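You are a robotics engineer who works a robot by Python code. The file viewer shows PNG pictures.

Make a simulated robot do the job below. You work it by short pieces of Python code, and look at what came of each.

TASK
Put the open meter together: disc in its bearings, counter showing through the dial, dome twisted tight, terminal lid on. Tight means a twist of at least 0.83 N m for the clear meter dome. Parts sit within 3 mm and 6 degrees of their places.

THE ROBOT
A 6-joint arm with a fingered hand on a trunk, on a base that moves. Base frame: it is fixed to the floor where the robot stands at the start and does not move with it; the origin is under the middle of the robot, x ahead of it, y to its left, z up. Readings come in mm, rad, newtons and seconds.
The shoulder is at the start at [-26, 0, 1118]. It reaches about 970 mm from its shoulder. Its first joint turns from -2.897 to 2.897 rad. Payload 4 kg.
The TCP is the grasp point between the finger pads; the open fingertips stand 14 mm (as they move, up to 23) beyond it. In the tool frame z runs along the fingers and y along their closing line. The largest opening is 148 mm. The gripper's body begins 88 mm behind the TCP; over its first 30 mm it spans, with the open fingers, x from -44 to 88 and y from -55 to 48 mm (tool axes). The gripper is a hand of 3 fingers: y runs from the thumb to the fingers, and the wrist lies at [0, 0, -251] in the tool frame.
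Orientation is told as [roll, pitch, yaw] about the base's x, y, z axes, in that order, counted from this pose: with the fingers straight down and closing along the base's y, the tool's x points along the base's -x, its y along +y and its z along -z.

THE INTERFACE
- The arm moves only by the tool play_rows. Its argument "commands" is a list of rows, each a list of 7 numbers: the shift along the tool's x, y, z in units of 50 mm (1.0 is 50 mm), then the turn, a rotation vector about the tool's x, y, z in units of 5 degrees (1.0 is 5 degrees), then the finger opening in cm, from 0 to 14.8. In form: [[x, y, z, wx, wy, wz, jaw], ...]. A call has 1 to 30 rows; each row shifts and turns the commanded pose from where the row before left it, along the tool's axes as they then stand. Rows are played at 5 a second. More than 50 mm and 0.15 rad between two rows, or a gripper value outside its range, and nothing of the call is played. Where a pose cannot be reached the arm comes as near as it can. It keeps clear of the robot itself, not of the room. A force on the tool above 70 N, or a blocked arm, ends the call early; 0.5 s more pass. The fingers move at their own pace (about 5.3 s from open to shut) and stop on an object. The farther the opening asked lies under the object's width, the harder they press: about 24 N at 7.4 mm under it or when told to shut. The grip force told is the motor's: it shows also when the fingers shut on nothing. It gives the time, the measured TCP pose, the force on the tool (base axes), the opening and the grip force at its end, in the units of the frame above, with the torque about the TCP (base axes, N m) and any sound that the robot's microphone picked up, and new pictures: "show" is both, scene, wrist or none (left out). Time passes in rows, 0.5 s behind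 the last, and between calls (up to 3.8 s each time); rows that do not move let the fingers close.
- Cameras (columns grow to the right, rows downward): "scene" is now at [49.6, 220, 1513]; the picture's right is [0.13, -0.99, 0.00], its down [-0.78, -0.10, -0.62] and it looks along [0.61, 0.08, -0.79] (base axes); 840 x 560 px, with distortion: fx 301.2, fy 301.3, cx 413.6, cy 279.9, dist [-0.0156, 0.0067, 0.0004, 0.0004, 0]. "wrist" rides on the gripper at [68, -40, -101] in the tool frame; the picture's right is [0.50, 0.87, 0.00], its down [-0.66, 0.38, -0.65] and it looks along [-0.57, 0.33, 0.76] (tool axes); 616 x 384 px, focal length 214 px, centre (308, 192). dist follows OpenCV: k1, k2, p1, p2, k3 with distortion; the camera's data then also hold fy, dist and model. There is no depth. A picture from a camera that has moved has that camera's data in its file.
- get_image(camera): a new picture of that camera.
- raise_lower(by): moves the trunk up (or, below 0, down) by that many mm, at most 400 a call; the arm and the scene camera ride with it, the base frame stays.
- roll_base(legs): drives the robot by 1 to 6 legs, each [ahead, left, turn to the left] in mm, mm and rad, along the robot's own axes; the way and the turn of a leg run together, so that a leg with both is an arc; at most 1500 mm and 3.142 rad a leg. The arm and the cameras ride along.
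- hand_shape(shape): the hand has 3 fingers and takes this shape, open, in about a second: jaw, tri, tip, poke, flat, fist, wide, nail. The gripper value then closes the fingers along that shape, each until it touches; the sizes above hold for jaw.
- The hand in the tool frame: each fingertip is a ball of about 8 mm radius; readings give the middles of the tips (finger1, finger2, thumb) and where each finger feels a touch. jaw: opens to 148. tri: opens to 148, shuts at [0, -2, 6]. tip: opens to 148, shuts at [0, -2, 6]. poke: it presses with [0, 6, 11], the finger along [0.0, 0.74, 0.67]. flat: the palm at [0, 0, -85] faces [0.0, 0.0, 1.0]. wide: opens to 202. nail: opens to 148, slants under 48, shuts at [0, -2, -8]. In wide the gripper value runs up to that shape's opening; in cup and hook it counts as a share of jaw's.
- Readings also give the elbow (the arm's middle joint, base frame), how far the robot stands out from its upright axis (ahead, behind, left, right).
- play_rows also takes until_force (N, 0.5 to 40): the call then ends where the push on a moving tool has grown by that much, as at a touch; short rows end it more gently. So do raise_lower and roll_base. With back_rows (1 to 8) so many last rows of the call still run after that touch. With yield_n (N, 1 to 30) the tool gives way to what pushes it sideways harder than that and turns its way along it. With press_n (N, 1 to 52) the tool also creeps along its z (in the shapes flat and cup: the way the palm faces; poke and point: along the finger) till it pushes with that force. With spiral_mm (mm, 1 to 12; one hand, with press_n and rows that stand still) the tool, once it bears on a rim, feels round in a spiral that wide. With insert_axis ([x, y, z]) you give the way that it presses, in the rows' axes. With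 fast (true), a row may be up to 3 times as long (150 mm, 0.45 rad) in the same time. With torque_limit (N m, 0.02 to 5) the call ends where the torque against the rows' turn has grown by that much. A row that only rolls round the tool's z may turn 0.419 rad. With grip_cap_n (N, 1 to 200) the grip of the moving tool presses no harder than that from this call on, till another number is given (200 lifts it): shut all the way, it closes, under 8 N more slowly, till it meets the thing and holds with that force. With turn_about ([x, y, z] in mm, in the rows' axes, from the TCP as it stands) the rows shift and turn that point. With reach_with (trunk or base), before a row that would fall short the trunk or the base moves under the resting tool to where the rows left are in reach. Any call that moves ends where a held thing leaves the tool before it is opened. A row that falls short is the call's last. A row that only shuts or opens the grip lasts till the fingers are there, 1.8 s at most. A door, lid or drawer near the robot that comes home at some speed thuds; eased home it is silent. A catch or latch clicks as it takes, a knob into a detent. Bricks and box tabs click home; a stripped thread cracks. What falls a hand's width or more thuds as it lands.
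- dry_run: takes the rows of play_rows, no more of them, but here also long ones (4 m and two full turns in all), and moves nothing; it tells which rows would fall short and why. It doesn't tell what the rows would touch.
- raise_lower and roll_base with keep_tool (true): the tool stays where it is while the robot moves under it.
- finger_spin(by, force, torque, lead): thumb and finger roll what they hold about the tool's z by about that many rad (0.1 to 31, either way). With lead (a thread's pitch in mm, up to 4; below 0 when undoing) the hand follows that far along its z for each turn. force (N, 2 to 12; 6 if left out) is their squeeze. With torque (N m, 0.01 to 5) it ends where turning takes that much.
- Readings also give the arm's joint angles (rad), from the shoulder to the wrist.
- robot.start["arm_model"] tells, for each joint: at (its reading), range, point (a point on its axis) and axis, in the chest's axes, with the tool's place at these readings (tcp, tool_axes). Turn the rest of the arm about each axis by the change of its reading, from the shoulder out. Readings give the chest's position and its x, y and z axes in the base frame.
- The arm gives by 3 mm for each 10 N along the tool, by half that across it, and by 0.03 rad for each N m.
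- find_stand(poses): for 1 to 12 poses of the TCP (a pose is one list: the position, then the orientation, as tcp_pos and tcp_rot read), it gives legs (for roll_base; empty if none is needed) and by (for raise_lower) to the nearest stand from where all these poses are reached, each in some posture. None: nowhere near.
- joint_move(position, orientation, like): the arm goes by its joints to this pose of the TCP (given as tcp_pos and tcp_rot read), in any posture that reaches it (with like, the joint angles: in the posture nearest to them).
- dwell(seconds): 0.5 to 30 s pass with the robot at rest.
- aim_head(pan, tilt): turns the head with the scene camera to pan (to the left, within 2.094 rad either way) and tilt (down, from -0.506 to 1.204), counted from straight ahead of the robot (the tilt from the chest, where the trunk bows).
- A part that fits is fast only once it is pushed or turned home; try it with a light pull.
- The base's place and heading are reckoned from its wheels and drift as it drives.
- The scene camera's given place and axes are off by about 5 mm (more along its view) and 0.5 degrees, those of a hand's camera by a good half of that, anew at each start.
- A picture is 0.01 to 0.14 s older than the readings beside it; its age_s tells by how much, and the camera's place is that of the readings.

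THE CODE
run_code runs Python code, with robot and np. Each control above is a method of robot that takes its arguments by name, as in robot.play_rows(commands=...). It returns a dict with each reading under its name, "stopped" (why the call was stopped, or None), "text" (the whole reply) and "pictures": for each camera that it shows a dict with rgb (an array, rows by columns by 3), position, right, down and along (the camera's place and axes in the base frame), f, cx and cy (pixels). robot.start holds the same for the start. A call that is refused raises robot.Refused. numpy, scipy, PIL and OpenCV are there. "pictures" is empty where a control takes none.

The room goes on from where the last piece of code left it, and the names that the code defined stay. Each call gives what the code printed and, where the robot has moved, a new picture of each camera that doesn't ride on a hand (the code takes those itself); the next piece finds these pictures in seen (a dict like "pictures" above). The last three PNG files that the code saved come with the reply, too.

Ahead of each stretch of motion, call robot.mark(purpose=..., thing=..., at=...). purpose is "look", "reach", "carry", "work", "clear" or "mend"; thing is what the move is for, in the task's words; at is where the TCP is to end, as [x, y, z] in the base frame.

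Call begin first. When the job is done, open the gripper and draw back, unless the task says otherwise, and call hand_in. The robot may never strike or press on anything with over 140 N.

Request:
begin()

```text
The code runs in /workdir/runs/start0.
time_s: 0.0
tcp_pos: [326.4, 222.0, 1092.1]
tcp_rot: [-0.001, 0.001, 0.0]
ft_force: [0.0, 0.0, -0.4]
torque: [-0.02, 0.01, -0.01]
finger_gap: 147.8
finger_force: 0.0
shape: jaw
fingertips: [[70.4, 41.0, 6.4], [-70.8, 41.7, 5.5], [0.3, -82.2, 6.5]]
joint angles: [-0.611, 0.049, 0.0, 1.925, -0.093, 1.056, -0.92]
elbow: [71.9, 31.5, 1481.1]
trunk travel left (down, up): [-268.0, 49.0]
robot x, y, heading: [-1.3, 2.4, -0.001]
stands out: [410.0, 283.0, 335.0, 260.0]
chest position: [-56.3, 0.7, 1121.6]
chest axes: [[0.9902, 0.0, -0.1394], [0.0, 1.0, 0.0], [0.1394, 0.0, 0.9902]]
head pan, tilt: [0.129, 0.906]
at 0 s; pictures: scene
```

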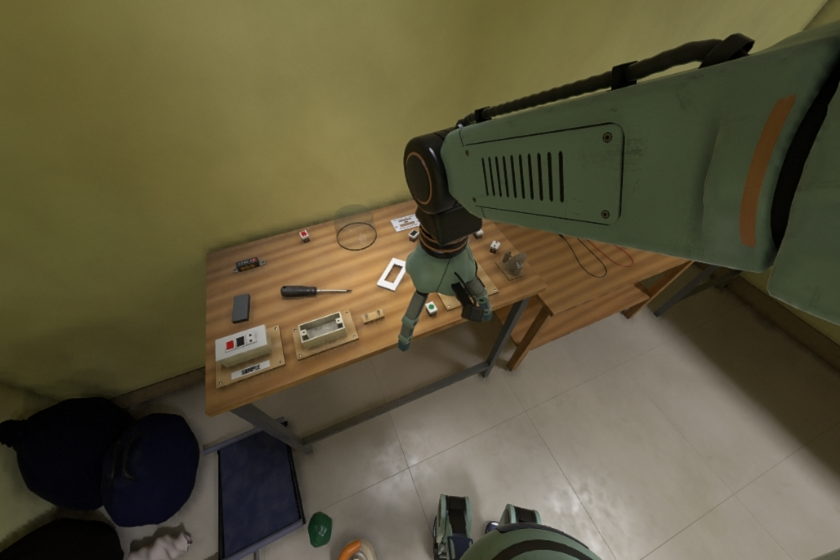

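```python
from PIL import Image
import json
print({k:v for k,v in robot.start.items() if k not in('pictures','text')})
s=robot.get_image(camera='scene'); w=robot.get_image(camera='wrist')
print(s.keys())
for r in (s,w):
    for k,p in r['pictures'].items():
        print(k,{a:b for a,b in p.items() if a!='rgb'})
S=s['pictures']['scene']; W=w['pictures']['wrist']
Image.fromarray(S['rgb']).crop((190,170,570,430)).resize((1520,1040),Image.LANCZOS).save('a.png')
Image.fromarray(W['rgb']).resize((1232,768),Image.LANCZOS).save('b.png')
```

```text
{'stopped': None, 'time_s': 0.0, 'tcp_pos': [326.4, 222.0, 1092.1], 'tcp_rot': [-0.001, 0.001, 0.0], 'ft_force': [0.0, 0.0, -0.4], 'torque': [-0.02, 0.01, -0.01], 'finger_gap': 147.8, 'finger_force': 0.0, 'shape': 'jaw', 'fingertips': [[70.4, 41.0, 6.4], [-70.8, 41.7, 5.5], [0.3, -82.2, 6.5]], 'joint angles': [-0.611, 0.049, 0.0, 1.925, -0.093, 1.056, -0.92], 'elbow': [71.9, 31.5, 1481.1], 'trunk travel left (down, up)': [-268.0, 49.0], 'robot x, y, heading': [-1.3, 2.4, -0.001], 'stands out': [410.0, 283.0, 335.0, 260.0], 'chest position': [-56.3, 0.7, 1121.6], 'chest axes': [[0.9902, 0.0, -0.1394], [0.0, 1.0, 0.0], [0.1394, 0.0, 0.9902]], 'head pan, tilt': [0.129, 0.906], 'arm_model': {'at': [-0.61034, 0.04869, 0.0, 1.92457, -0.09215, 1.05505, -0.91944], 'range': [[-2.86234, 2.86234], [-1.46608, 2.05949], [0.0, 0.0], [0.03491, 2.56563], [-2.86234, 2.86234], [-2.00713, 2.00713], [-3.00197, 3.00197]], 'point': [[30.0, 0.0, -167.5], [30.0, 0.0, 0.0], [34.5, 3.1, 112.2], [76.0, 32.2, 372.1], [171.6, 99.1, 363.8], [348.8, 223.0, 271.7], [358.6, 223.0, 202.4]], 'axis': [[0.0, 0.0, -1.0], [-0.5732, 0.8194, 0.0], [0.0, 0.0, 0.0], [-0.5732, 0.8194, 0.0], [0.754, 0.5274, -0.3916], [-0.6003, 0.7953, -0.0847], [0.1397, 0.0, -0.9902]], 'slides':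 [False, False, False, False, False, False, False], 'tcp': [383.8, 223.0, 23.5], 'tool_axes': [[-0.9902, 0.0, -0.1397], [0.0, 1.0, 0.0], [0.1397, 0.0, -0.9902]]}}
dict_keys(['stopped', 'text', 'taken', 'pictures'])
scene {'position': array([  49.6,  220. , 1513. ]), 'right': array([ 0.1291, -0.9916,  0.    ]), 'down': array([-0.7802, -0.1016, -0.6173]), 'along': array([ 0.6121,  0.0797, -0.7867]), 'f': 301.2, 'cx': 413.6, 'cy': 279.9, 'fy': 301.3, 'dist': array([-0.0156,  0.0067,  0.0004,  0.0004,  0.    ]), 'model': 'radial', 'age_s': 0.038}
wrist {'position': array([ 259.3,  183.9, 1193.2]), 'right': array([-4.997e-01,  8.662e-01, -6.000e-04]), 'down': array([0.655 , 0.3784, 0.6541]), 'along': array([ 0.5669,  0.3265, -0.7564]), 'f': 214.1, 'cx': 308.0, 'cy': 192.0, 'age_s': 0.026}
at 0 s; pictures: a.png, b.png
```

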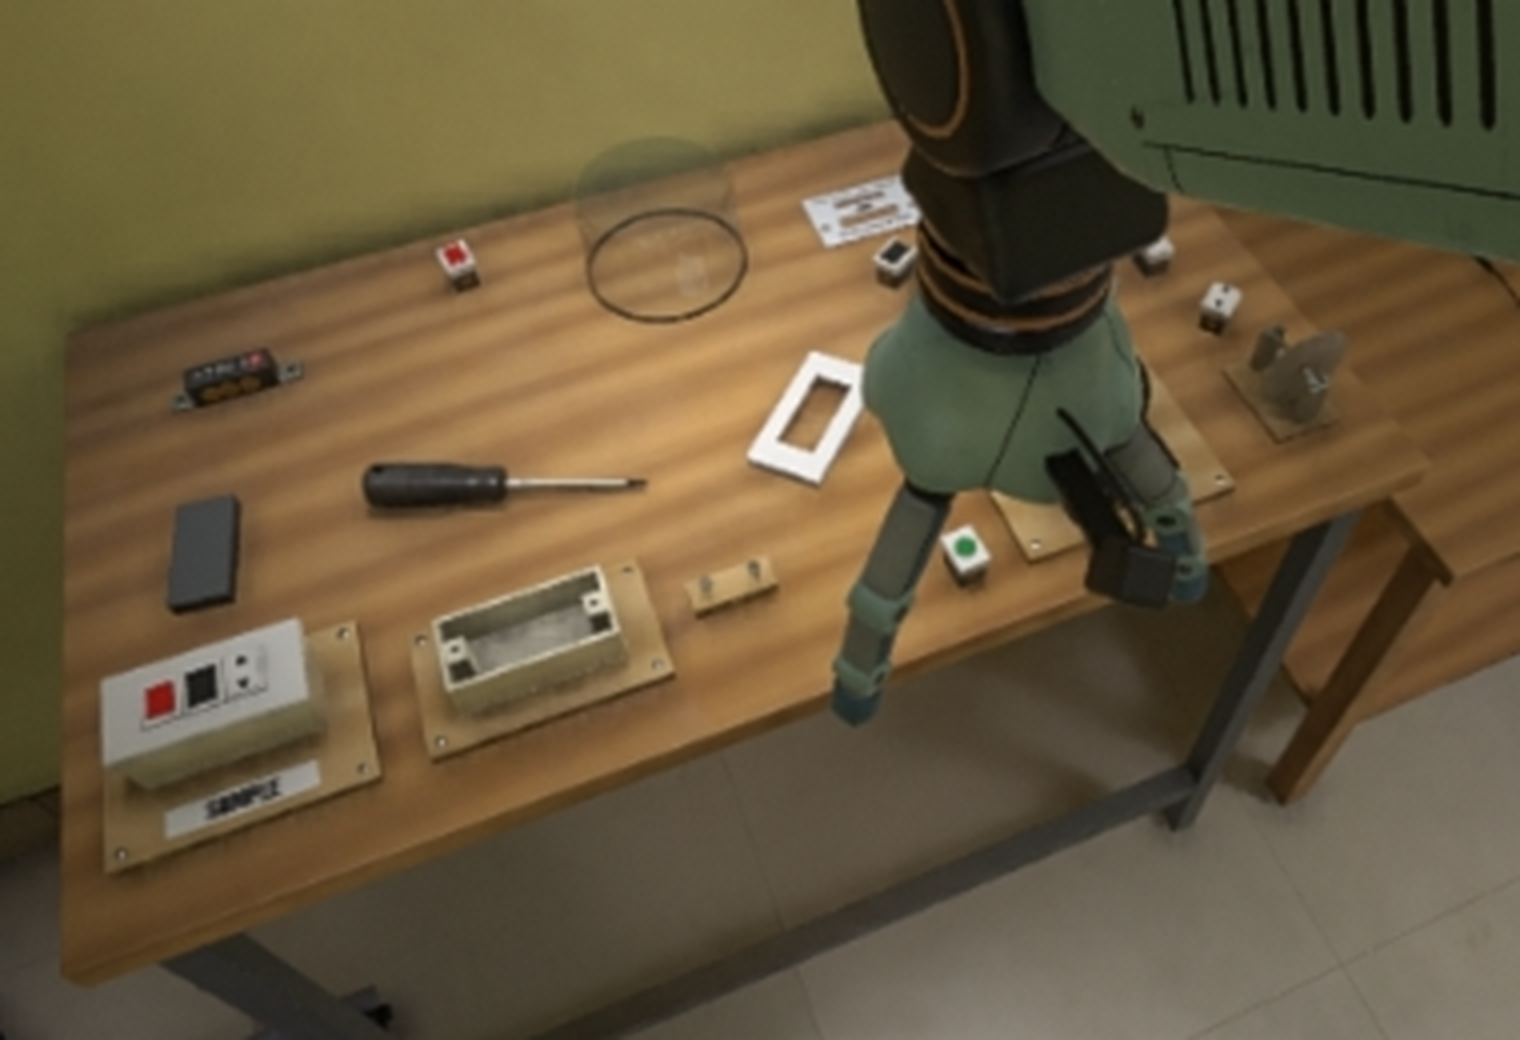

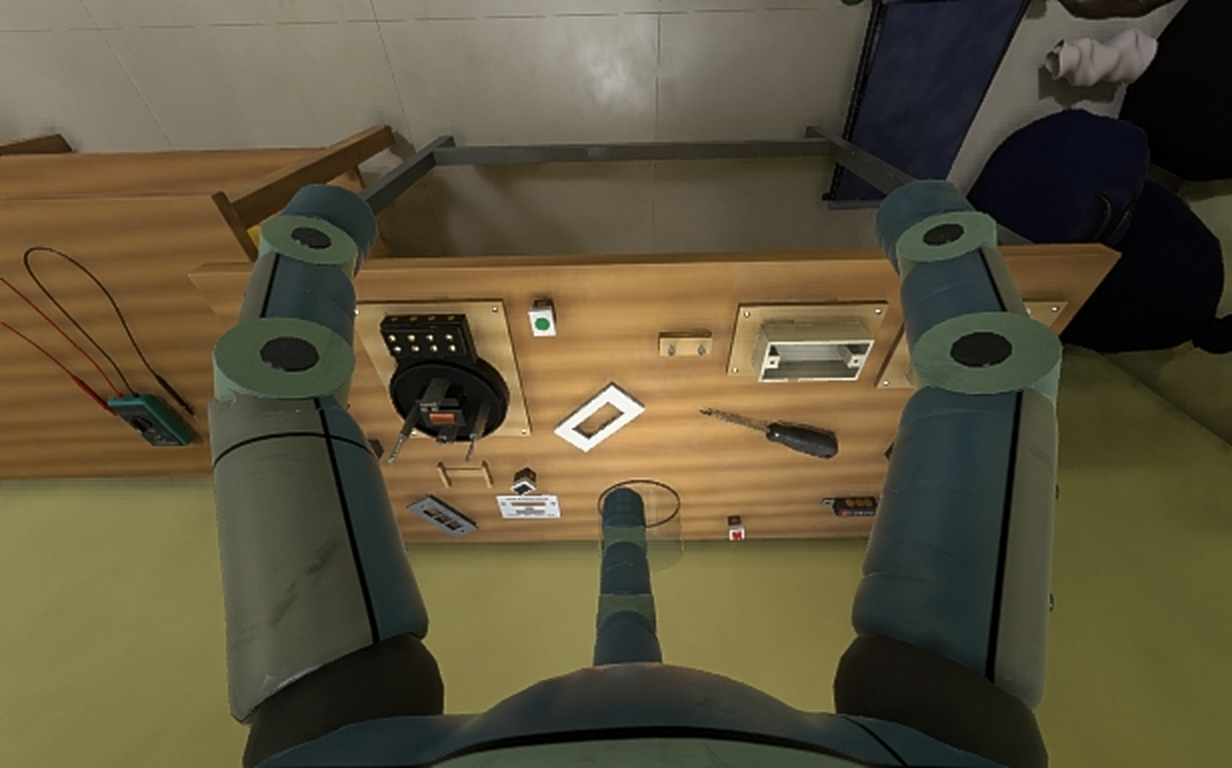

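```python
import cv2
from scipy.spatial.transform import Rotation as Rot
np.set_printoptions(precision=2,suppress=True,linewidth=150)
def ray(P,u,v):
    if 'dist' in P and P['dist'] is not None:
        K=np.array([[P['f'],0,P['cx']],[0,P.get('fy',P['f']),P['cy']],[0,0,1]])
        x,y=cv2.undistortPoints(np.array([[[u,v]]],float),K,np.array(P['dist']))[0,0]
    else:
        x=(u-P['cx'])/P['f'];y=(v-P['cy'])/P['f']
    d=x*np.array(P['right'])+y*np.array(P['down'])+np.array(P['along'])
    return np.array(P['position'],float),d/np.linalg.norm(d)
def onz(P,u,v,z):
    o,d=ray(P,u,v);return o+d*(z-o[2])/d[2]
def tri(*obs):
    A=np.zeros((3,3));b=np.zeros(3);R=[]
    for P,u,v in obs:
        o,d=ray(P,u,v);M=np.eye(3)-np.outer(d,d);A+=M;b+=M@o;R.append((o,M))
    x=np.linalg.solve(A,b)
    return x,[round(float(np.linalg.norm(M@(x-o))),1) for o,M in R]
def proj(P,X):
    X=np.atleast_2d(np.array(X,float))-np.array(P['position'])
    c=np.stack([X@P['right'],X@P['down'],X@P['along']],1)
    if 'dist' in P and P['dist'] is not None:
        K=np.array([[P['f'],0,P['cx']],[0,P.get('fy',P['f']),P['cy']],[0,0,1]])
        return cv2.projectPoints(c,np.zeros(3),np.zeros(3),K,np.array(P['dist']))[0][:,0]
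    return np.stack([P['cx']+P['f']*c[:,0]/c[:,2],P['cy']+P['f']*c[:,1]/c[:,2]],1)
from PIL import ImageDraw
def zoom(P,box,name,k=None,flip=False,pts=None,gamma=1.0,grid=10,lines=None):
    x0,y0,x1,y1=[int(round(b)) for b in box]
    if k is None: k=max(1,int(min(1400/(x1-x0),1000/(y1-y0))))
    a=P['rgb'].astype(float)
    a=(255*(np.clip(a,0,255)/255)**gamma).astype(np.uint8)
    im=Image.fromarray(a).crop((x0,y0,x1,y1)).resize(((x1-x0)*k,(y1-y0)*k),Image.BICUBIC)
    if flip: im=im.rotate(180)
    Wd,H=im.size
    def T(u,v):
        x=(u-x0+.5)*k;y=(v-y0+.5)*k
        return (Wd-x,H-y) if flip else (x,y)
    d=ImageDraw.Draw(im)
    if grid:
        for u in range((x0//grid+1)*grid,x1,grid):
            x,_=T(u,0);d.line([(x,0),(x,8)],fill=(255,255,0));d.text((x+2,8),str(u),fill=(255,255,0))
        for v in range((y0//grid+1)*grid,y1,grid):
            _,y=T(0,v);d.line([(0,y),(8,y)],fill=(255,255,0));d.text((10,y-5),str(v),fill=(255,255,0))
    if pts is not None:
        for u,v in pts:
            x,y=T(u,v);d.ellipse([x-2,y-2,x+2,y+2],outline=(0,255,255))
    if lines is not None:
        for L in lines:
            d.line([T(u,v) for u,v in L],fill=(0,255,0))
    im.save(name)
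    print(name,'k',k,'box',(x0,y0,x1,y1),'size',im.size,'flip',flip)
def avg(cam,n=6):
    ps=[robot.get_image(camera=cam)['pictures'][cam] for i in range(n)]
    P=dict(ps[-1]);P['rgb']=np.mean([p['rgb'].astype(float) for p in ps],0)
    print('noise',np.std(ps[0]['rgb'].astype(float)-ps[-1]['rgb'].astype(float)))
    return P
S0=avg('scene');W0=avg('wrist')
zoom(W0,(170,135,340,285),'a.png',flip=True,gamma=.7)
zoom(S0,(380,195,550,325),'b.png',gamma=.8)
zoom(S0,(205,215,385,345),'c.png',gamma=.8)
print(tri((S0,190+1035/4-.5,170+545/4-.5),(W0,495/2-.5,309/2-.5)))
print(tri((S0,190+657/4-.5,170+664/4-.5),(W0,748/2-.5,313/2-.5)))
print(tri((S0,190+965/4-.5,170+546/4-.5),(W0,542/2-.5,324/2-.5)))
print(tri((S0,190+453/4-.5,170+254/4-.5),(W0,737/2-.5,535/2-.5)))
```

```text
noise 1.0822323060389298
noise 2.206611909707618
a.png k 6 box (170, 135, 340, 285) size (1020, 900) flip True
b.png k 7 box (380, 195, 550, 325) size (1190, 910) flip False
c.png k 7 box (205, 215, 385, 345) size (1260, 910) flip False
(array([462.43, 188.22, 894.21]), [0.1, 0.1])
(array([397.95, 423.51, 801.11]), [1.2, 1.2])
(array([478.55, 231.21, 860.61]), [0.4, 0.4])
(array([731.4 , 682.83, 820.09]), [5.3, 5.3])
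at 0 s; pictures: a.png, b.png, c.png
```

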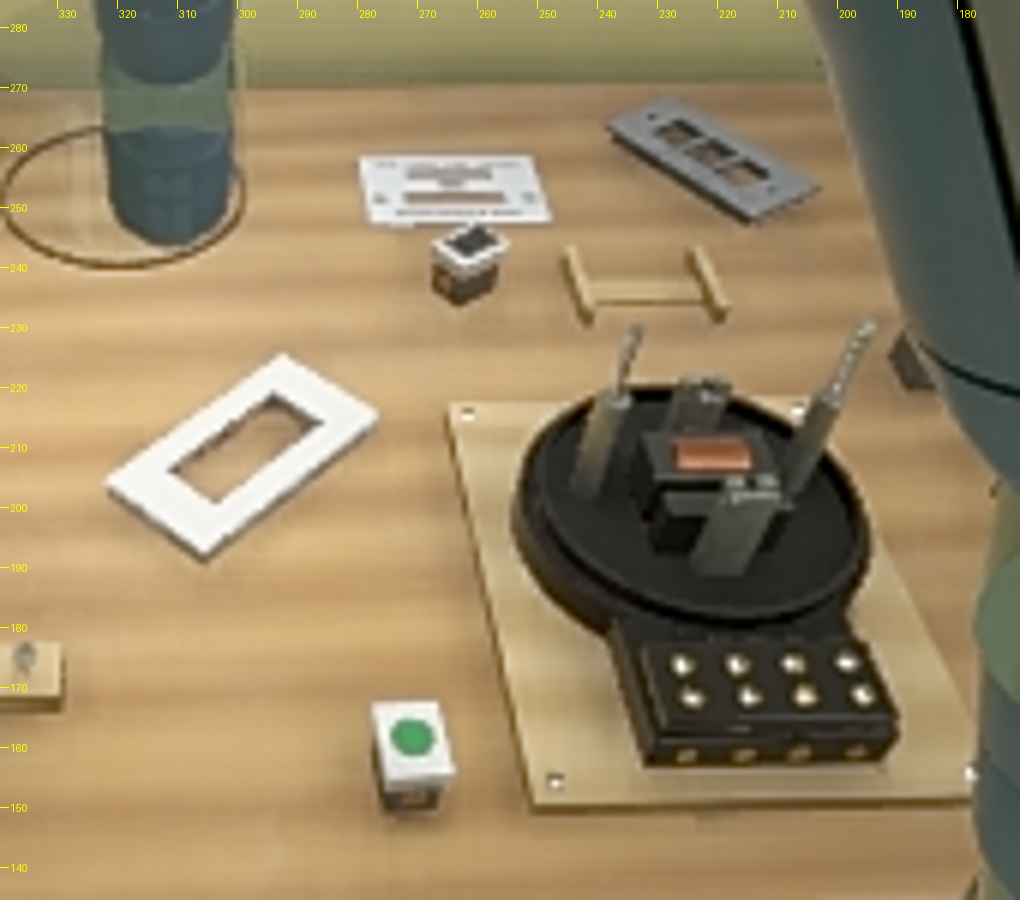

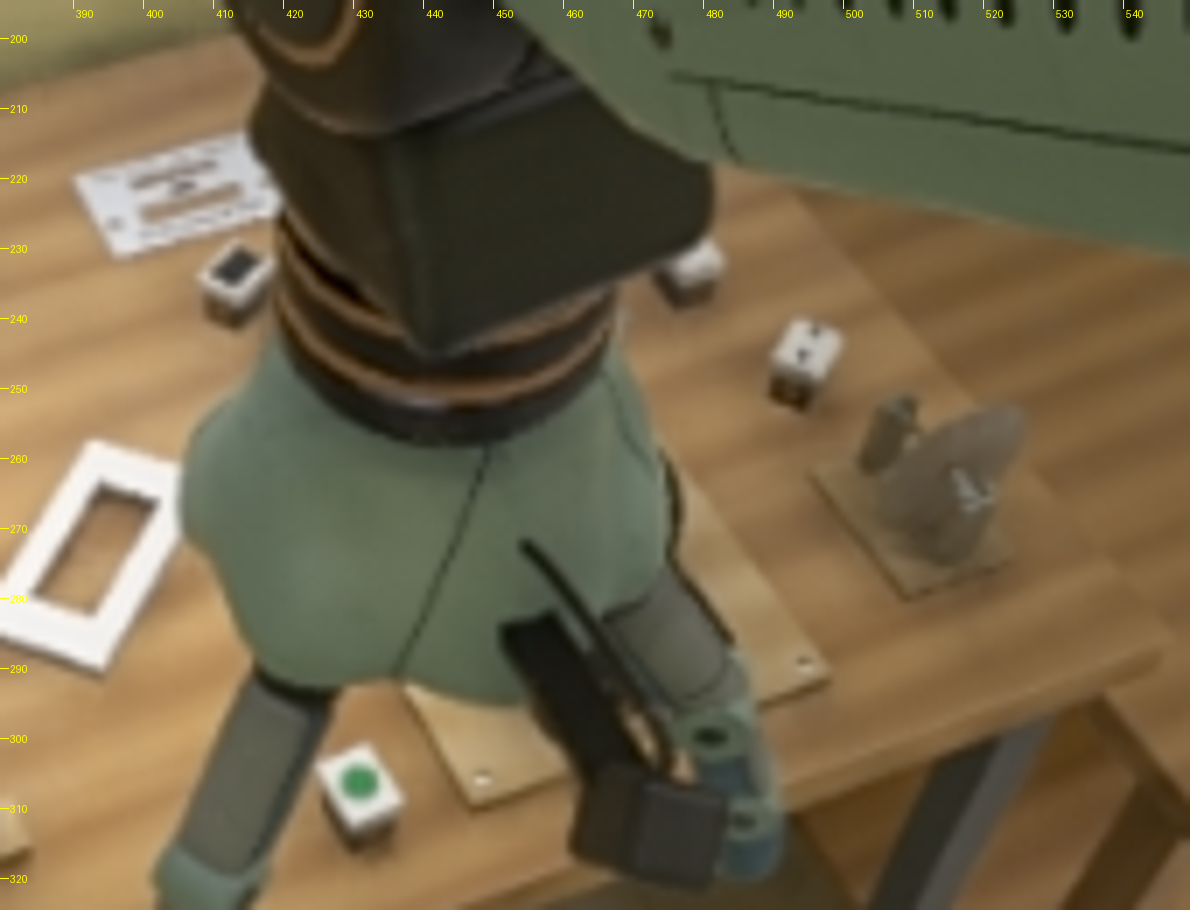

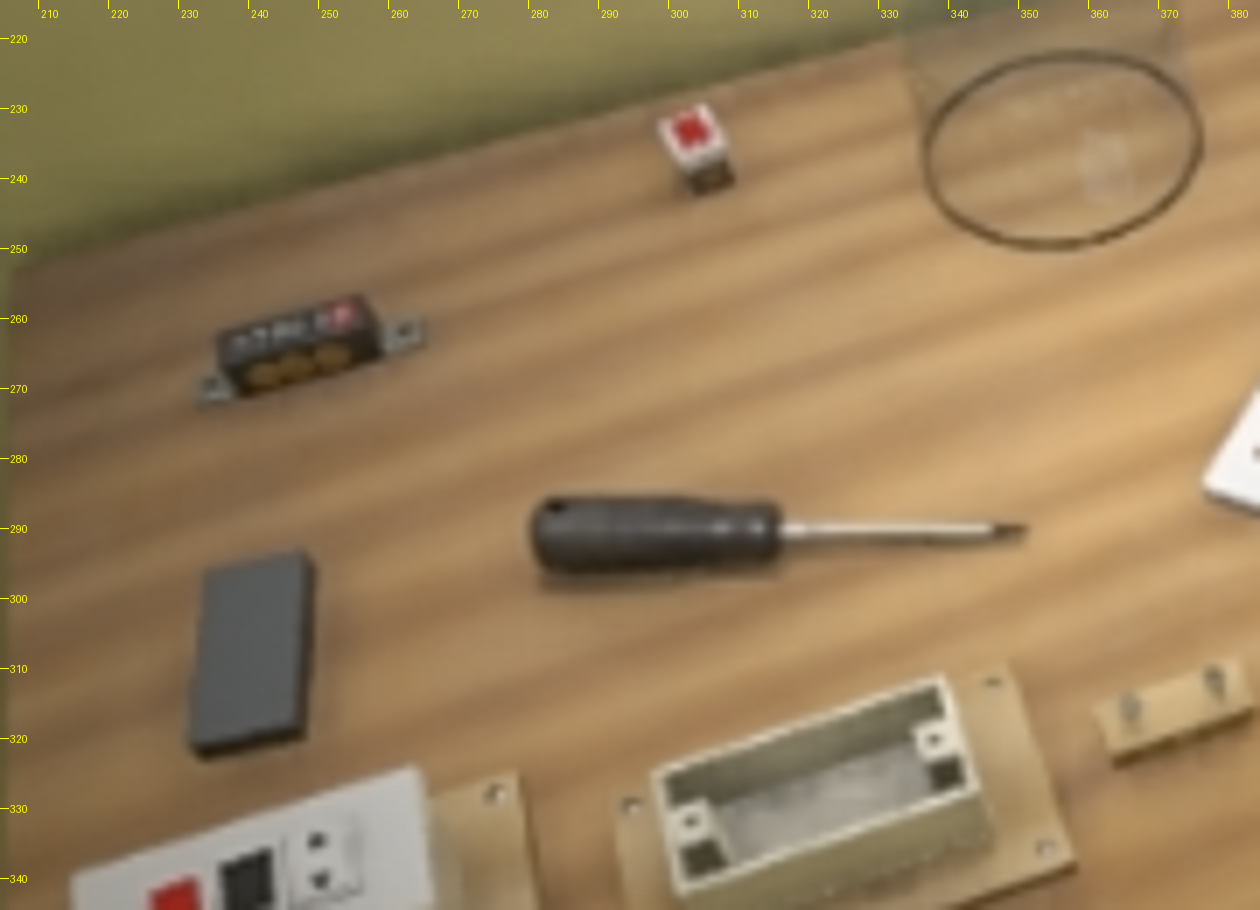

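```python
zoom(W0,(320,110,570,285),'a.png',flip=True,gamma=.8)
pairs=[((351,290),(700/2,411/2)),((205.5,412),(1120/2,254/2)),((546,286),(188/2,275/2)),((262,262),(829/2,501/2)),((346.3,312),(735/2,371/2)),((353.8,335.8),(748/2,313/2)),((190+440/4,170+742/4),(878/2,309/2)),((394,289),(612/2,383/2)),((376.5,283.5),(645/2,408/2)),((392.5,257.5),(586/2,452/2))]
for a,b in pairs:
    print(a,tri((S0,*a),(W0,b[0]-.5,b[1]-.5)))
def topview(P,z,c,size,res=1.0,ang=0,name=None,gamma=.8,grid=50):
    # picture up = direction ang, right = ang-90
    f=np.array([np.cos(ang),np.sin(ang)]);r=np.array([np.sin(ang),-np.cos(ang)])
    w,h=int(size[0]/res),int(size[1]/res)
    U,V=np.meshgrid((np.arange(w)-w/2+.5)*res,(h/2-.5-np.arange(h))*res)
    XY=np.array(c[:2])+U[...,None]*r+V[...,None]*f
    X=np.concatenate([XY,np.full((h,w,1),z)],2).reshape(-1,3)
    uv=proj(P,X).reshape(h,w,2).astype(np.float32)
    a=cv2.remap(P['rgb'].astype(np.float32),uv[...,0],uv[...,1],cv2.INTER_CUBIC)
    a=(255*(np.clip(a,0,255)/255)**gamma).astype(np.uint8)
    im=Image.fromarray(a);d=ImageDraw.Draw(im)
    if grid:
        for g in np.arange(-(size[0]//2//grid)*grid,size[0]/2,grid):
            x=w/2+g/res;d.line([(x,0),(x,10)],fill=(255,255,0));d.text((x+2,10),'%g'%g,fill=(255,255,0))
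            for g2 in np.arange(-(size[1]//2//grid)*grid,size[1]/2,grid):
                y=h/2-g2/res;d.line([(x-2,y),(x+2,y)],fill=(0,255,255));d.line([(x,y-2),(x,y+2)],fill=(0,255,255))
        for g in np.arange(-(size[1]//2//grid)*grid,size[1]/2,grid):
            y=h/2-g/res;d.line([(0,y),(10,y)],fill=(255,255,0));d.text((12,y-5),'%g'%g,fill=(255,255,0))
    if name: im.save(name)
    return im
topview(S0,790,(550,400),(1300,800),1,np.radians(30),'b.png')
topview(W0,790,(550,400),(1300,800),1,np.radians(30),'c.png')
```

```text
a.png k 5 box (320, 110, 570, 285) size (1250, 875) flip True
(351, 290) (array([542.87, 470.12, 797.54]), [1.8, 1.8])
(205.5, 412) (array([167.95, 716.12, 782.7 ]), [5.1, 5.1])
(546, 286) (array([ 670.25, -115.03,  762.85]), [6.8, 6.8])
(262, 262) (array([610.69, 780.77, 793.5 ]), [6.6, 6.6])
(346.3, 312) (array([465.03, 461.84, 802.8 ]), [1.0, 1.0])
(353.8, 335.8) (array([397.68, 423.45, 800.78]), [0.8, 0.8])
(300.0, 355.5) (array([328.2 , 547.09, 792.5 ]), [2.1, 2.1])
(394, 289) (array([551.66, 343.29, 809.66]), [3.7, 3.7])
(376.5, 283.5) (array([562.6 , 396.66, 813.83]), [3.0, 3.0])
(392.5, 257.5) (array([664.5 , 367.4 , 820.61]), [2.5, 2.5])
at 0 s; pictures: a.png, b.png, c.png
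```

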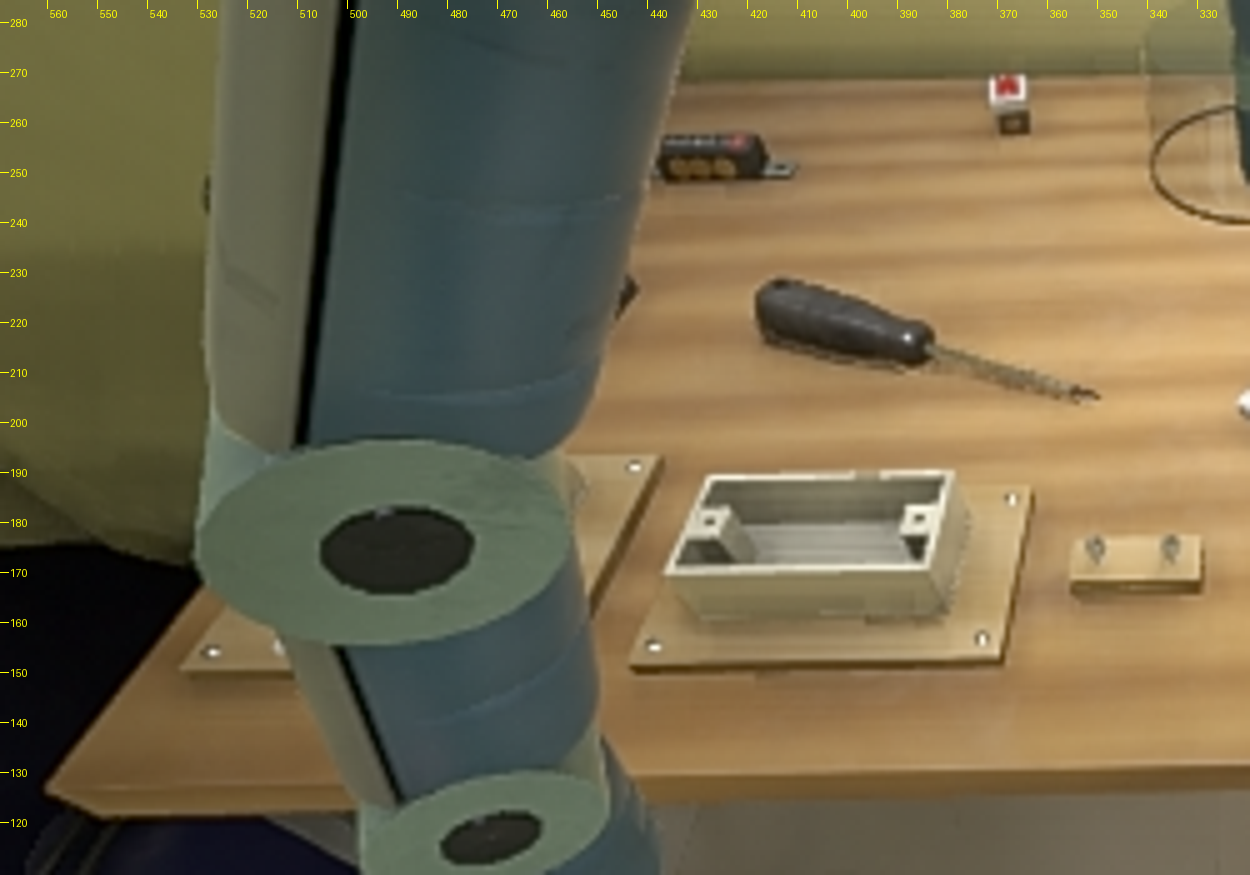

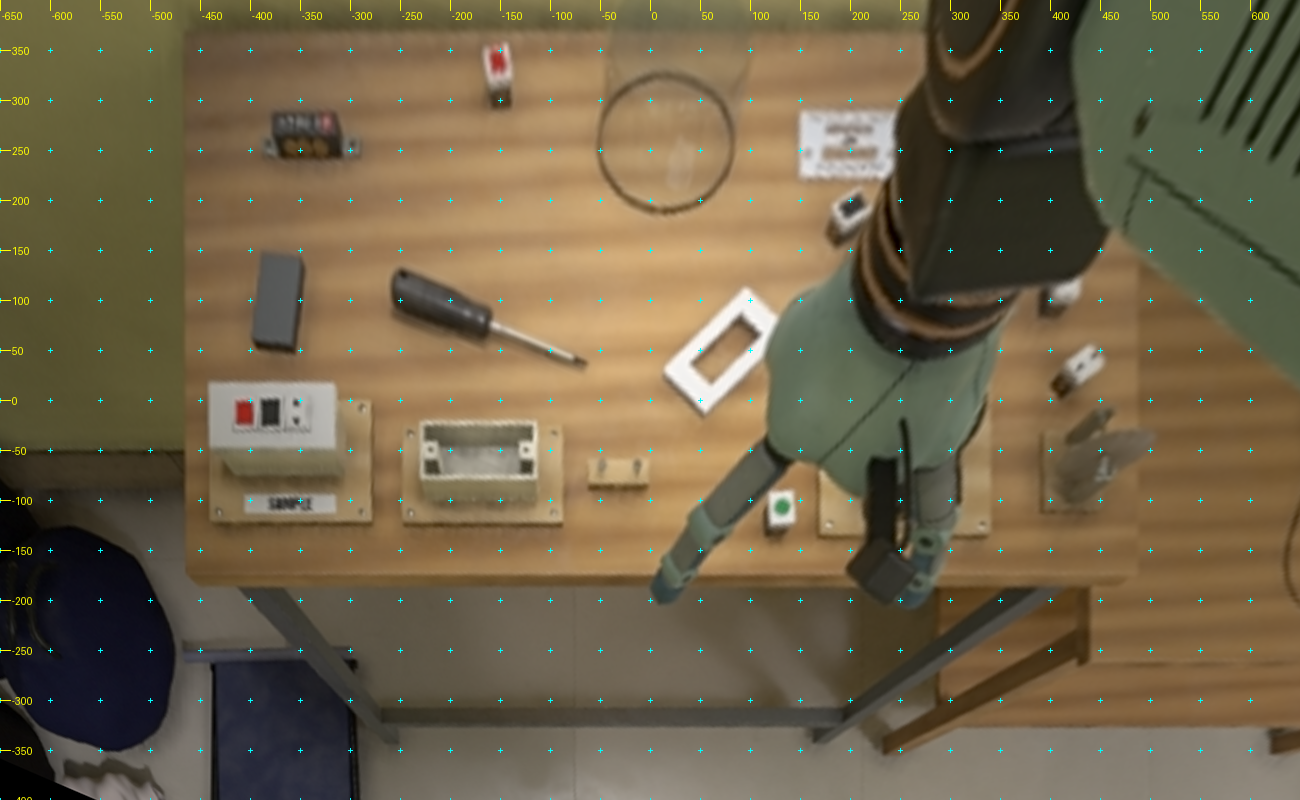

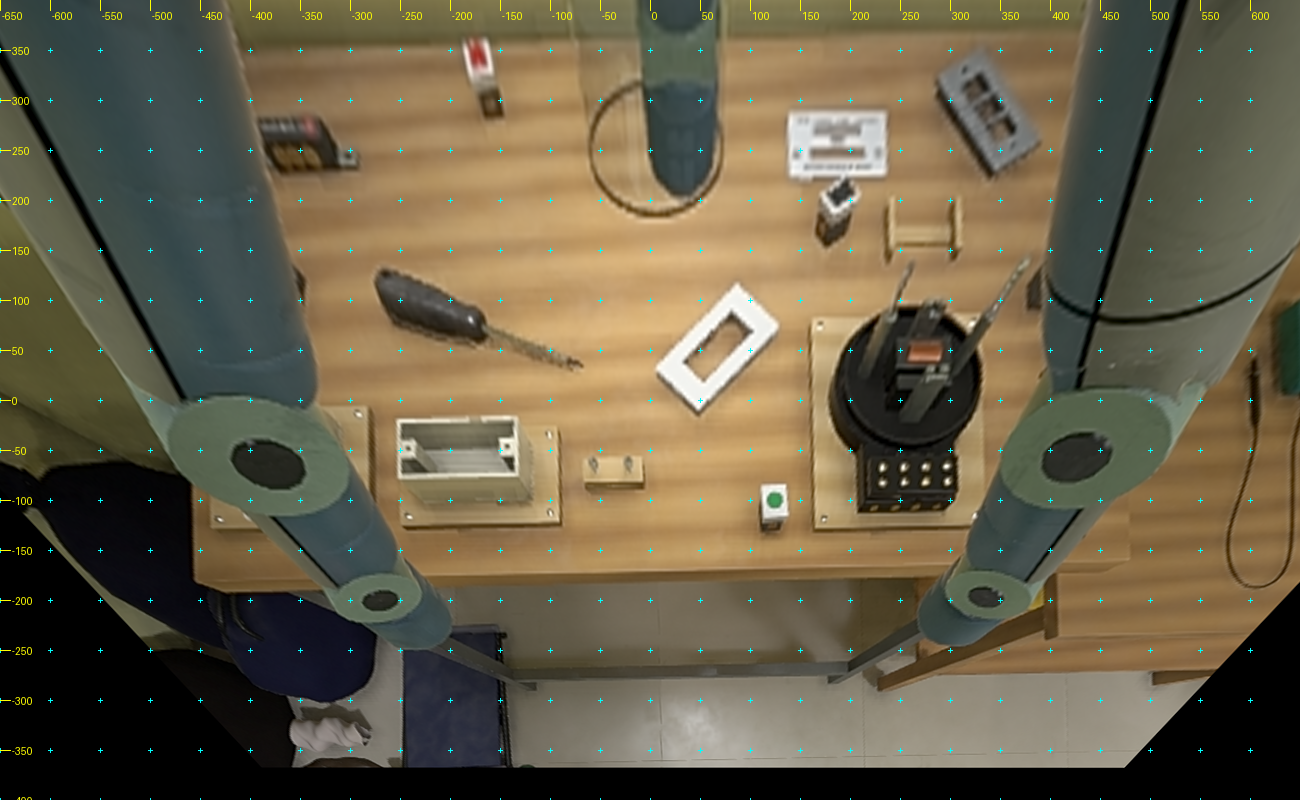

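```python
A=np.radians(30);Fv=np.array([np.cos(A),np.sin(A),0]);Ru=np.array([np.sin(A),-np.cos(A),0]);O=np.array([550,400,0.]);Z=np.array([0,0,1.])
def B(u,v,z): return O+u*Ru+v*Fv+z*Z
def T(p): p=np.array(p)-O; return np.stack([p@Ru,p@Fv,p[...,2]],-1)
def pose(u,v,z,yaw): return [float(a) for a in B(u,v,z)]+[0,0,float(np.radians(yaw))]
PS=dict(disc=pose(418,-70,870,-60),meter=pose(250,10,880,-60),meterhi=pose(250,10,1020,-60),counter=pose(-338,252,800,-60),dial=pose(190,255,800,-60),dome=pose(12,255,860,-60),domehi=pose(12,255,980,-60),lid=pose(-372,98,800,25),term=pose(255,-85,830,-60))
for keys in (PS.keys(),['disc','meter','meterhi','dial','dome','domehi','term'],['meter','counter','lid','term'],['counter'],['dial'],['disc','meter']):
    r=robot.find_stand(poses=[PS[k] for k in keys]);print(list(keys),r['text'])
```

```text
['disc', 'meter', 'meterhi', 'counter', 'dial', 'dome', 'domehi', 'lid', 'term'] legs: [[300.0, 300.0, 0.0], [0.0, 0.0, 0.262]]
by: 0.0
['disc', 'meter', 'meterhi', 'dial', 'dome', 'domehi', 'term'] legs: [[300.0, 225.0, 0.0]]
by: 0.0
['meter', 'counter', 'lid', 'term'] legs: [[300.0, 300.0, 0.0], [0.0, 0.0, 0.262]]
by: 0.0
['counter'] legs: [[300.0, 300.0, 0.0], [0.0, 0.0, 0.262]]
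by: 0.0
['dial'] legs: [[375.0, 150.0, 0.0]]
by: 0.0
['disc', 'meter'] legs: [[150.0, 75.0, 0.0]]
by: 0.0
at 0 s; pictures: scene
```

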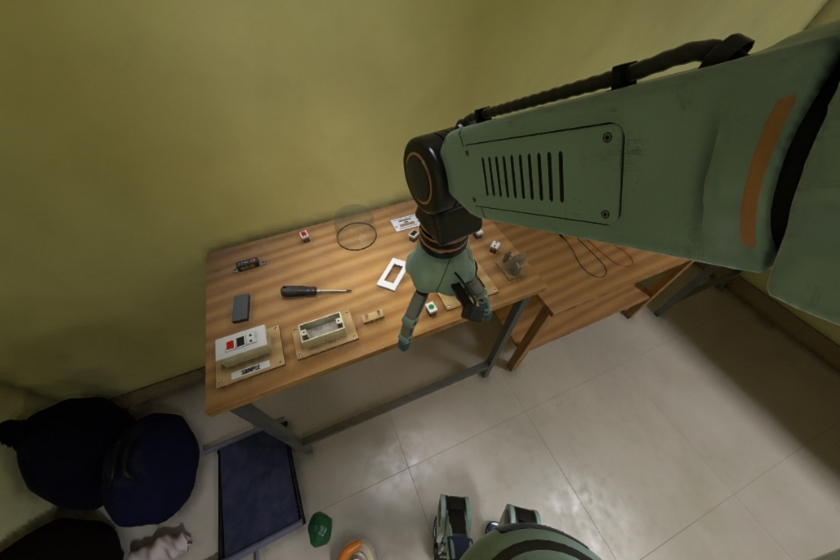

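```python
zoom(S0,(280,400,660,560),'a.png',gamma=.6,grid=20)
for z in (0,60,120,300): print(z,onz(S0,455,496,z),onz(S0,522,506,z))
for z in (800,900,1000,1100,1200): print(z,onz(S0,525,524,z),onz(S0,465,558,z),onz(S0,612,558,z))
print('floor things',T(onz(S0,330,520,0)),T(onz(S0,372,550,0)),T(onz(S0,305,522,0)),T(onz(S0,290,425,0)),T(onz(S0,308,452,0)),T(onz(S0,486,376,0)))
AM=robot.start['arm_model']
def fk_chest(q):
    R=np.eye(3);t=np.zeros(3);pts=[]
    for i in range(7):
        ax=np.array(AM['axis'][i]);p=np.array(AM['point'][i]);pts.append(R@p+t)
        if np.linalg.norm(ax)<.5: continue
        Ri=Rot.from_rotvec(ax/np.linalg.norm(ax)*(q[i]-AM['at'][i])).as_matrix()
        t=t+R@(p-Ri@p);R=R@Ri
    return R@np.array(AM['tcp'])+t,R@np.array(AM['tool_axes']).T,np.array(pts)
print(fk_chest(AM['at']))
```

```text
a.png k 3 box (280, 400, 660, 560) size (1140, 480) flip False
0 [132.21  59.79   0.  ] [ 133.66 -209.96    0.  ]
60 [128.93  66.14  60.  ] [ 130.32 -192.91   60.  ]
120 [125.66  72.5  120.  ] [ 126.99 -175.86  120.  ]
300 [115.83  91.56 300.  ] [ 116.99 -124.71  300.  ]
800 [ 62.7   14.27 800.  ] [  1.82 123.09 800.  ] [  35.16 -132.4   800.  ]
900 [ 60.86  43.13 900.  ] [  8.52 136.68 900.  ] [ 37.18 -82.97 900.  ]
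1000 [  59.02   71.98 1000.  ] [  15.22  150.27 1000.  ] [  39.21  -33.55 1000.  ]
1100 [  57.19  100.83 1100.  ] [  21.92  163.86 1100.  ] [  41.24   15.88 1100.  ]
1200 [  55.35  129.69 1200.  ] [  28.62  177.46 1200.  ] [  43.26   65.3  1200.  ]
floor things [-405.69 -411.91    0.  ] [-279.63 -560.01    0.  ] [-498.13 -380.43    0.  ] [-498.79    1.94    0.  ] [-441.84 -141.16    0.  ] [ 463.57 -146.01    0.  ]
(array([383.8, 223. ,  23.5]), array([[-0.99,  0.  ,  0.14],
       [ 0.  ,  1.  ,  0.  ],
       [-0.14,  0.  , -0.99]]), array([[  30. ,    0. , -167.5],
       [  30. ,    0. ,    0. ],
       [  34.5,    3.1,  112.2],
       [  76. ,   32.2,  372.1],
       [ 171.6,   99.1,  363.8],
       [ 348.8,  223. ,  271.7],
       [ 358.6,  223. ,  202.4]]))
at 0 s; pictures: a.png
```

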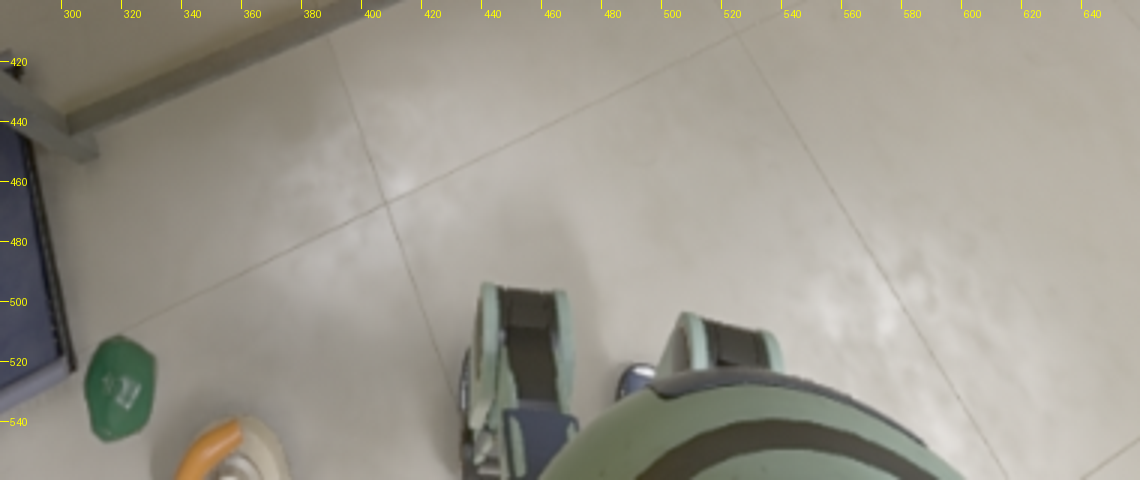

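```python
th=np.radians(30);M=np.array([[np.sin(th)/th,-(1-np.cos(th))/th],[(1-np.cos(th))/th,np.sin(th)/th]])
goal=B(-15,-305,0)[:2]-np.array([-1.3,2.4]);al=np.linalg.solve(M,goal);print(al)
robot.mark(purpose='reach',thing='disc',at=[float(a) for a in B(-237,21,1092)])
r=robot.roll_base(legs=[[float(al[0]),float(al[1]),float(th)]]);print(r['text']);last=r
S1=avg('scene');W1=avg('wrist')
for P in (S1,W1): print({a:b for a,b in P.items() if a!='rgb'})
zoom(W1,(0,0,616,384),'a.png',flip=True,grid=50)
```

```text
[340.81 178.95]
time_s: 2.8
tcp_pos: [452.4, 619.7, 1090.9]
tcp_rot: [0.0, 0.0, 0.537]
ft_force: [0.9, 0.1, 0.0]
torque: [-0.03, 0.04, 0.0]
finger_gap: 147.8
finger_force: 0.1
shape: jaw
fingertips: [[70.4, 41.0, 6.4], [-70.8, 41.7, 5.5], [0.3, -82.2, 6.5]]
joint angles: [-0.611, 0.049, 0.0, 1.925, -0.093, 1.056, -0.92]
elbow: [327.6, 322.6, 1482.0]
trunk travel left (down, up): [-268.0, 49.0]
robot x, y, heading: [282.6, 265.7, 0.532]
stands out: [410.0, 283.0, 335.0, 260.0]
chest position: [235.7, 232.4, 1121.6]
chest axes: [[0.8507, 0.5068, -0.1397], [-0.5118, 0.8591, -0.0002], [0.1199, 0.0717, 0.9902]]
head pan, tilt: [0.129, 0.906]
noise 1.080699713872718
noise 1.218126903602827
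{'position': array([ 214.9,  475.9, 1513. ]), 'right': array([ 0.62, -0.79,  0.  ]), 'down': array([-0.62, -0.49, -0.62]), 'along': array([ 0.48,  0.38, -0.79]), 'f': 301.2, 'cx': 413.6, 'cy': 279.9, 'fy': 301.3, 'dist': array([-0.02,  0.01,  0.  ,  0.  ,  0.  ]), 'model': 'radial', 'age_s': 0.05}
{'position': array([ 412.6,  552. , 1191.7]), 'right': array([-0.87,  0.49,  0.  ]), 'down': array([0.37, 0.66, 0.65]), 'along': array([ 0.32,  0.57, -0.76]), 'f': 214.1, 'cx': 308.0, 'cy': 192.0, 'age_s': 0.039}
a.png k 2 box (0, 0, 616, 384) size (1232, 768) flip True
at 3 s; pictures: scene, a.png
```

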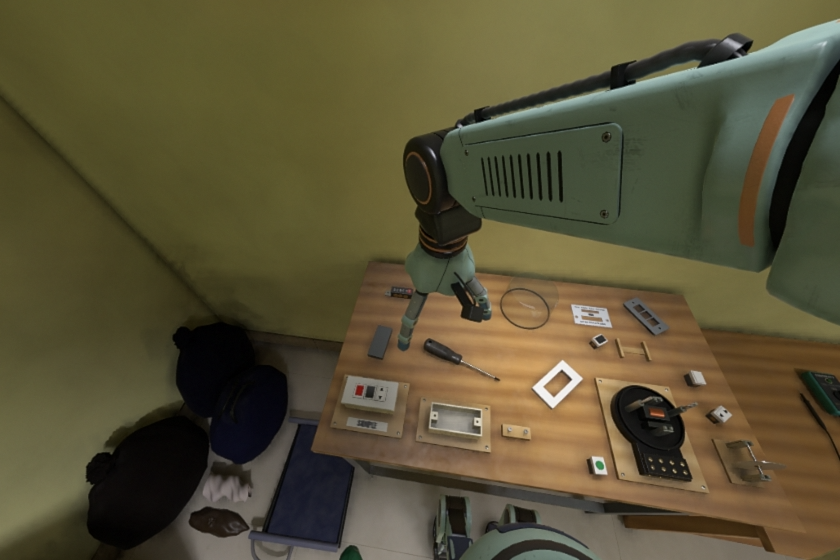

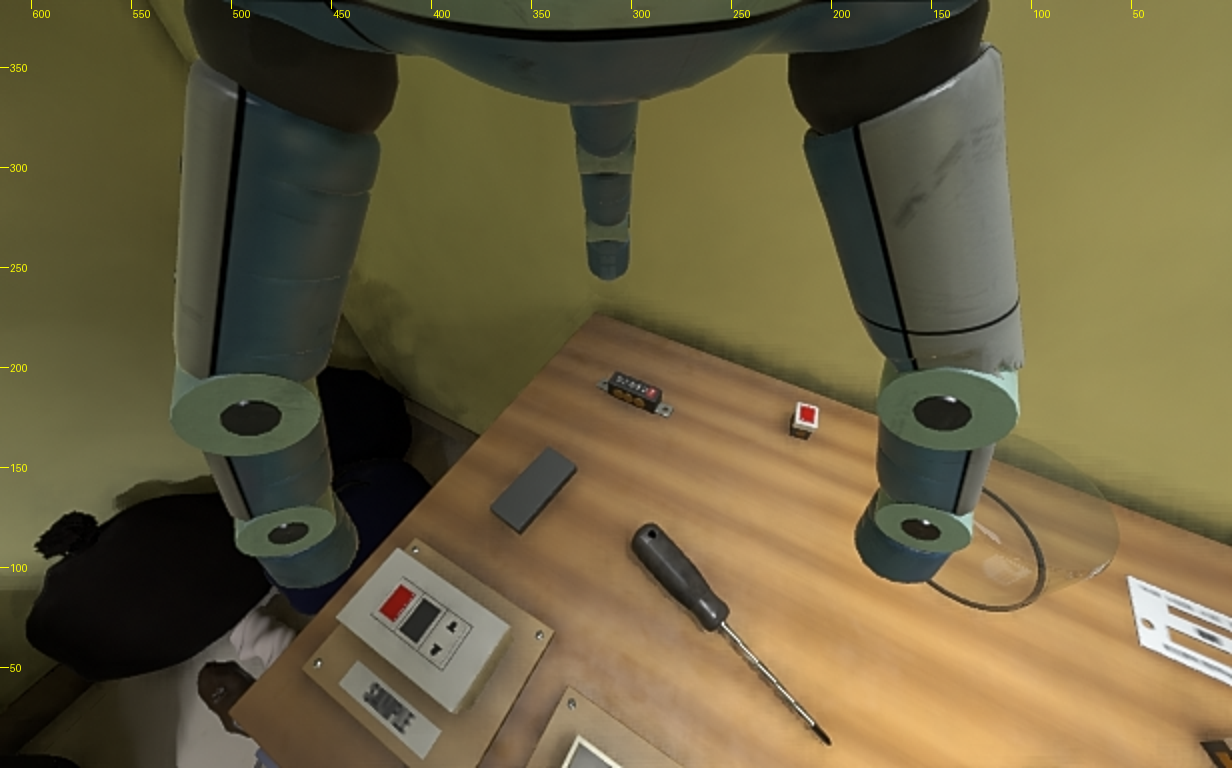

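```python
zoom(S1,(585,365,795,505),'a.png',gamma=.65)
zoom(S1,(490,270,680,375),'b.png',gamma=.9)
topview(S1,790,(550,400),(1100,800),.8,A,'c.png')
```

```text
a.png k 6 box (585, 365, 795, 505) size (1260, 840) flip False
b.png k 7 box (490, 270, 680, 375) size (1330, 735) flip False
at 3 s; pictures: a.png, b.png, c.png
```

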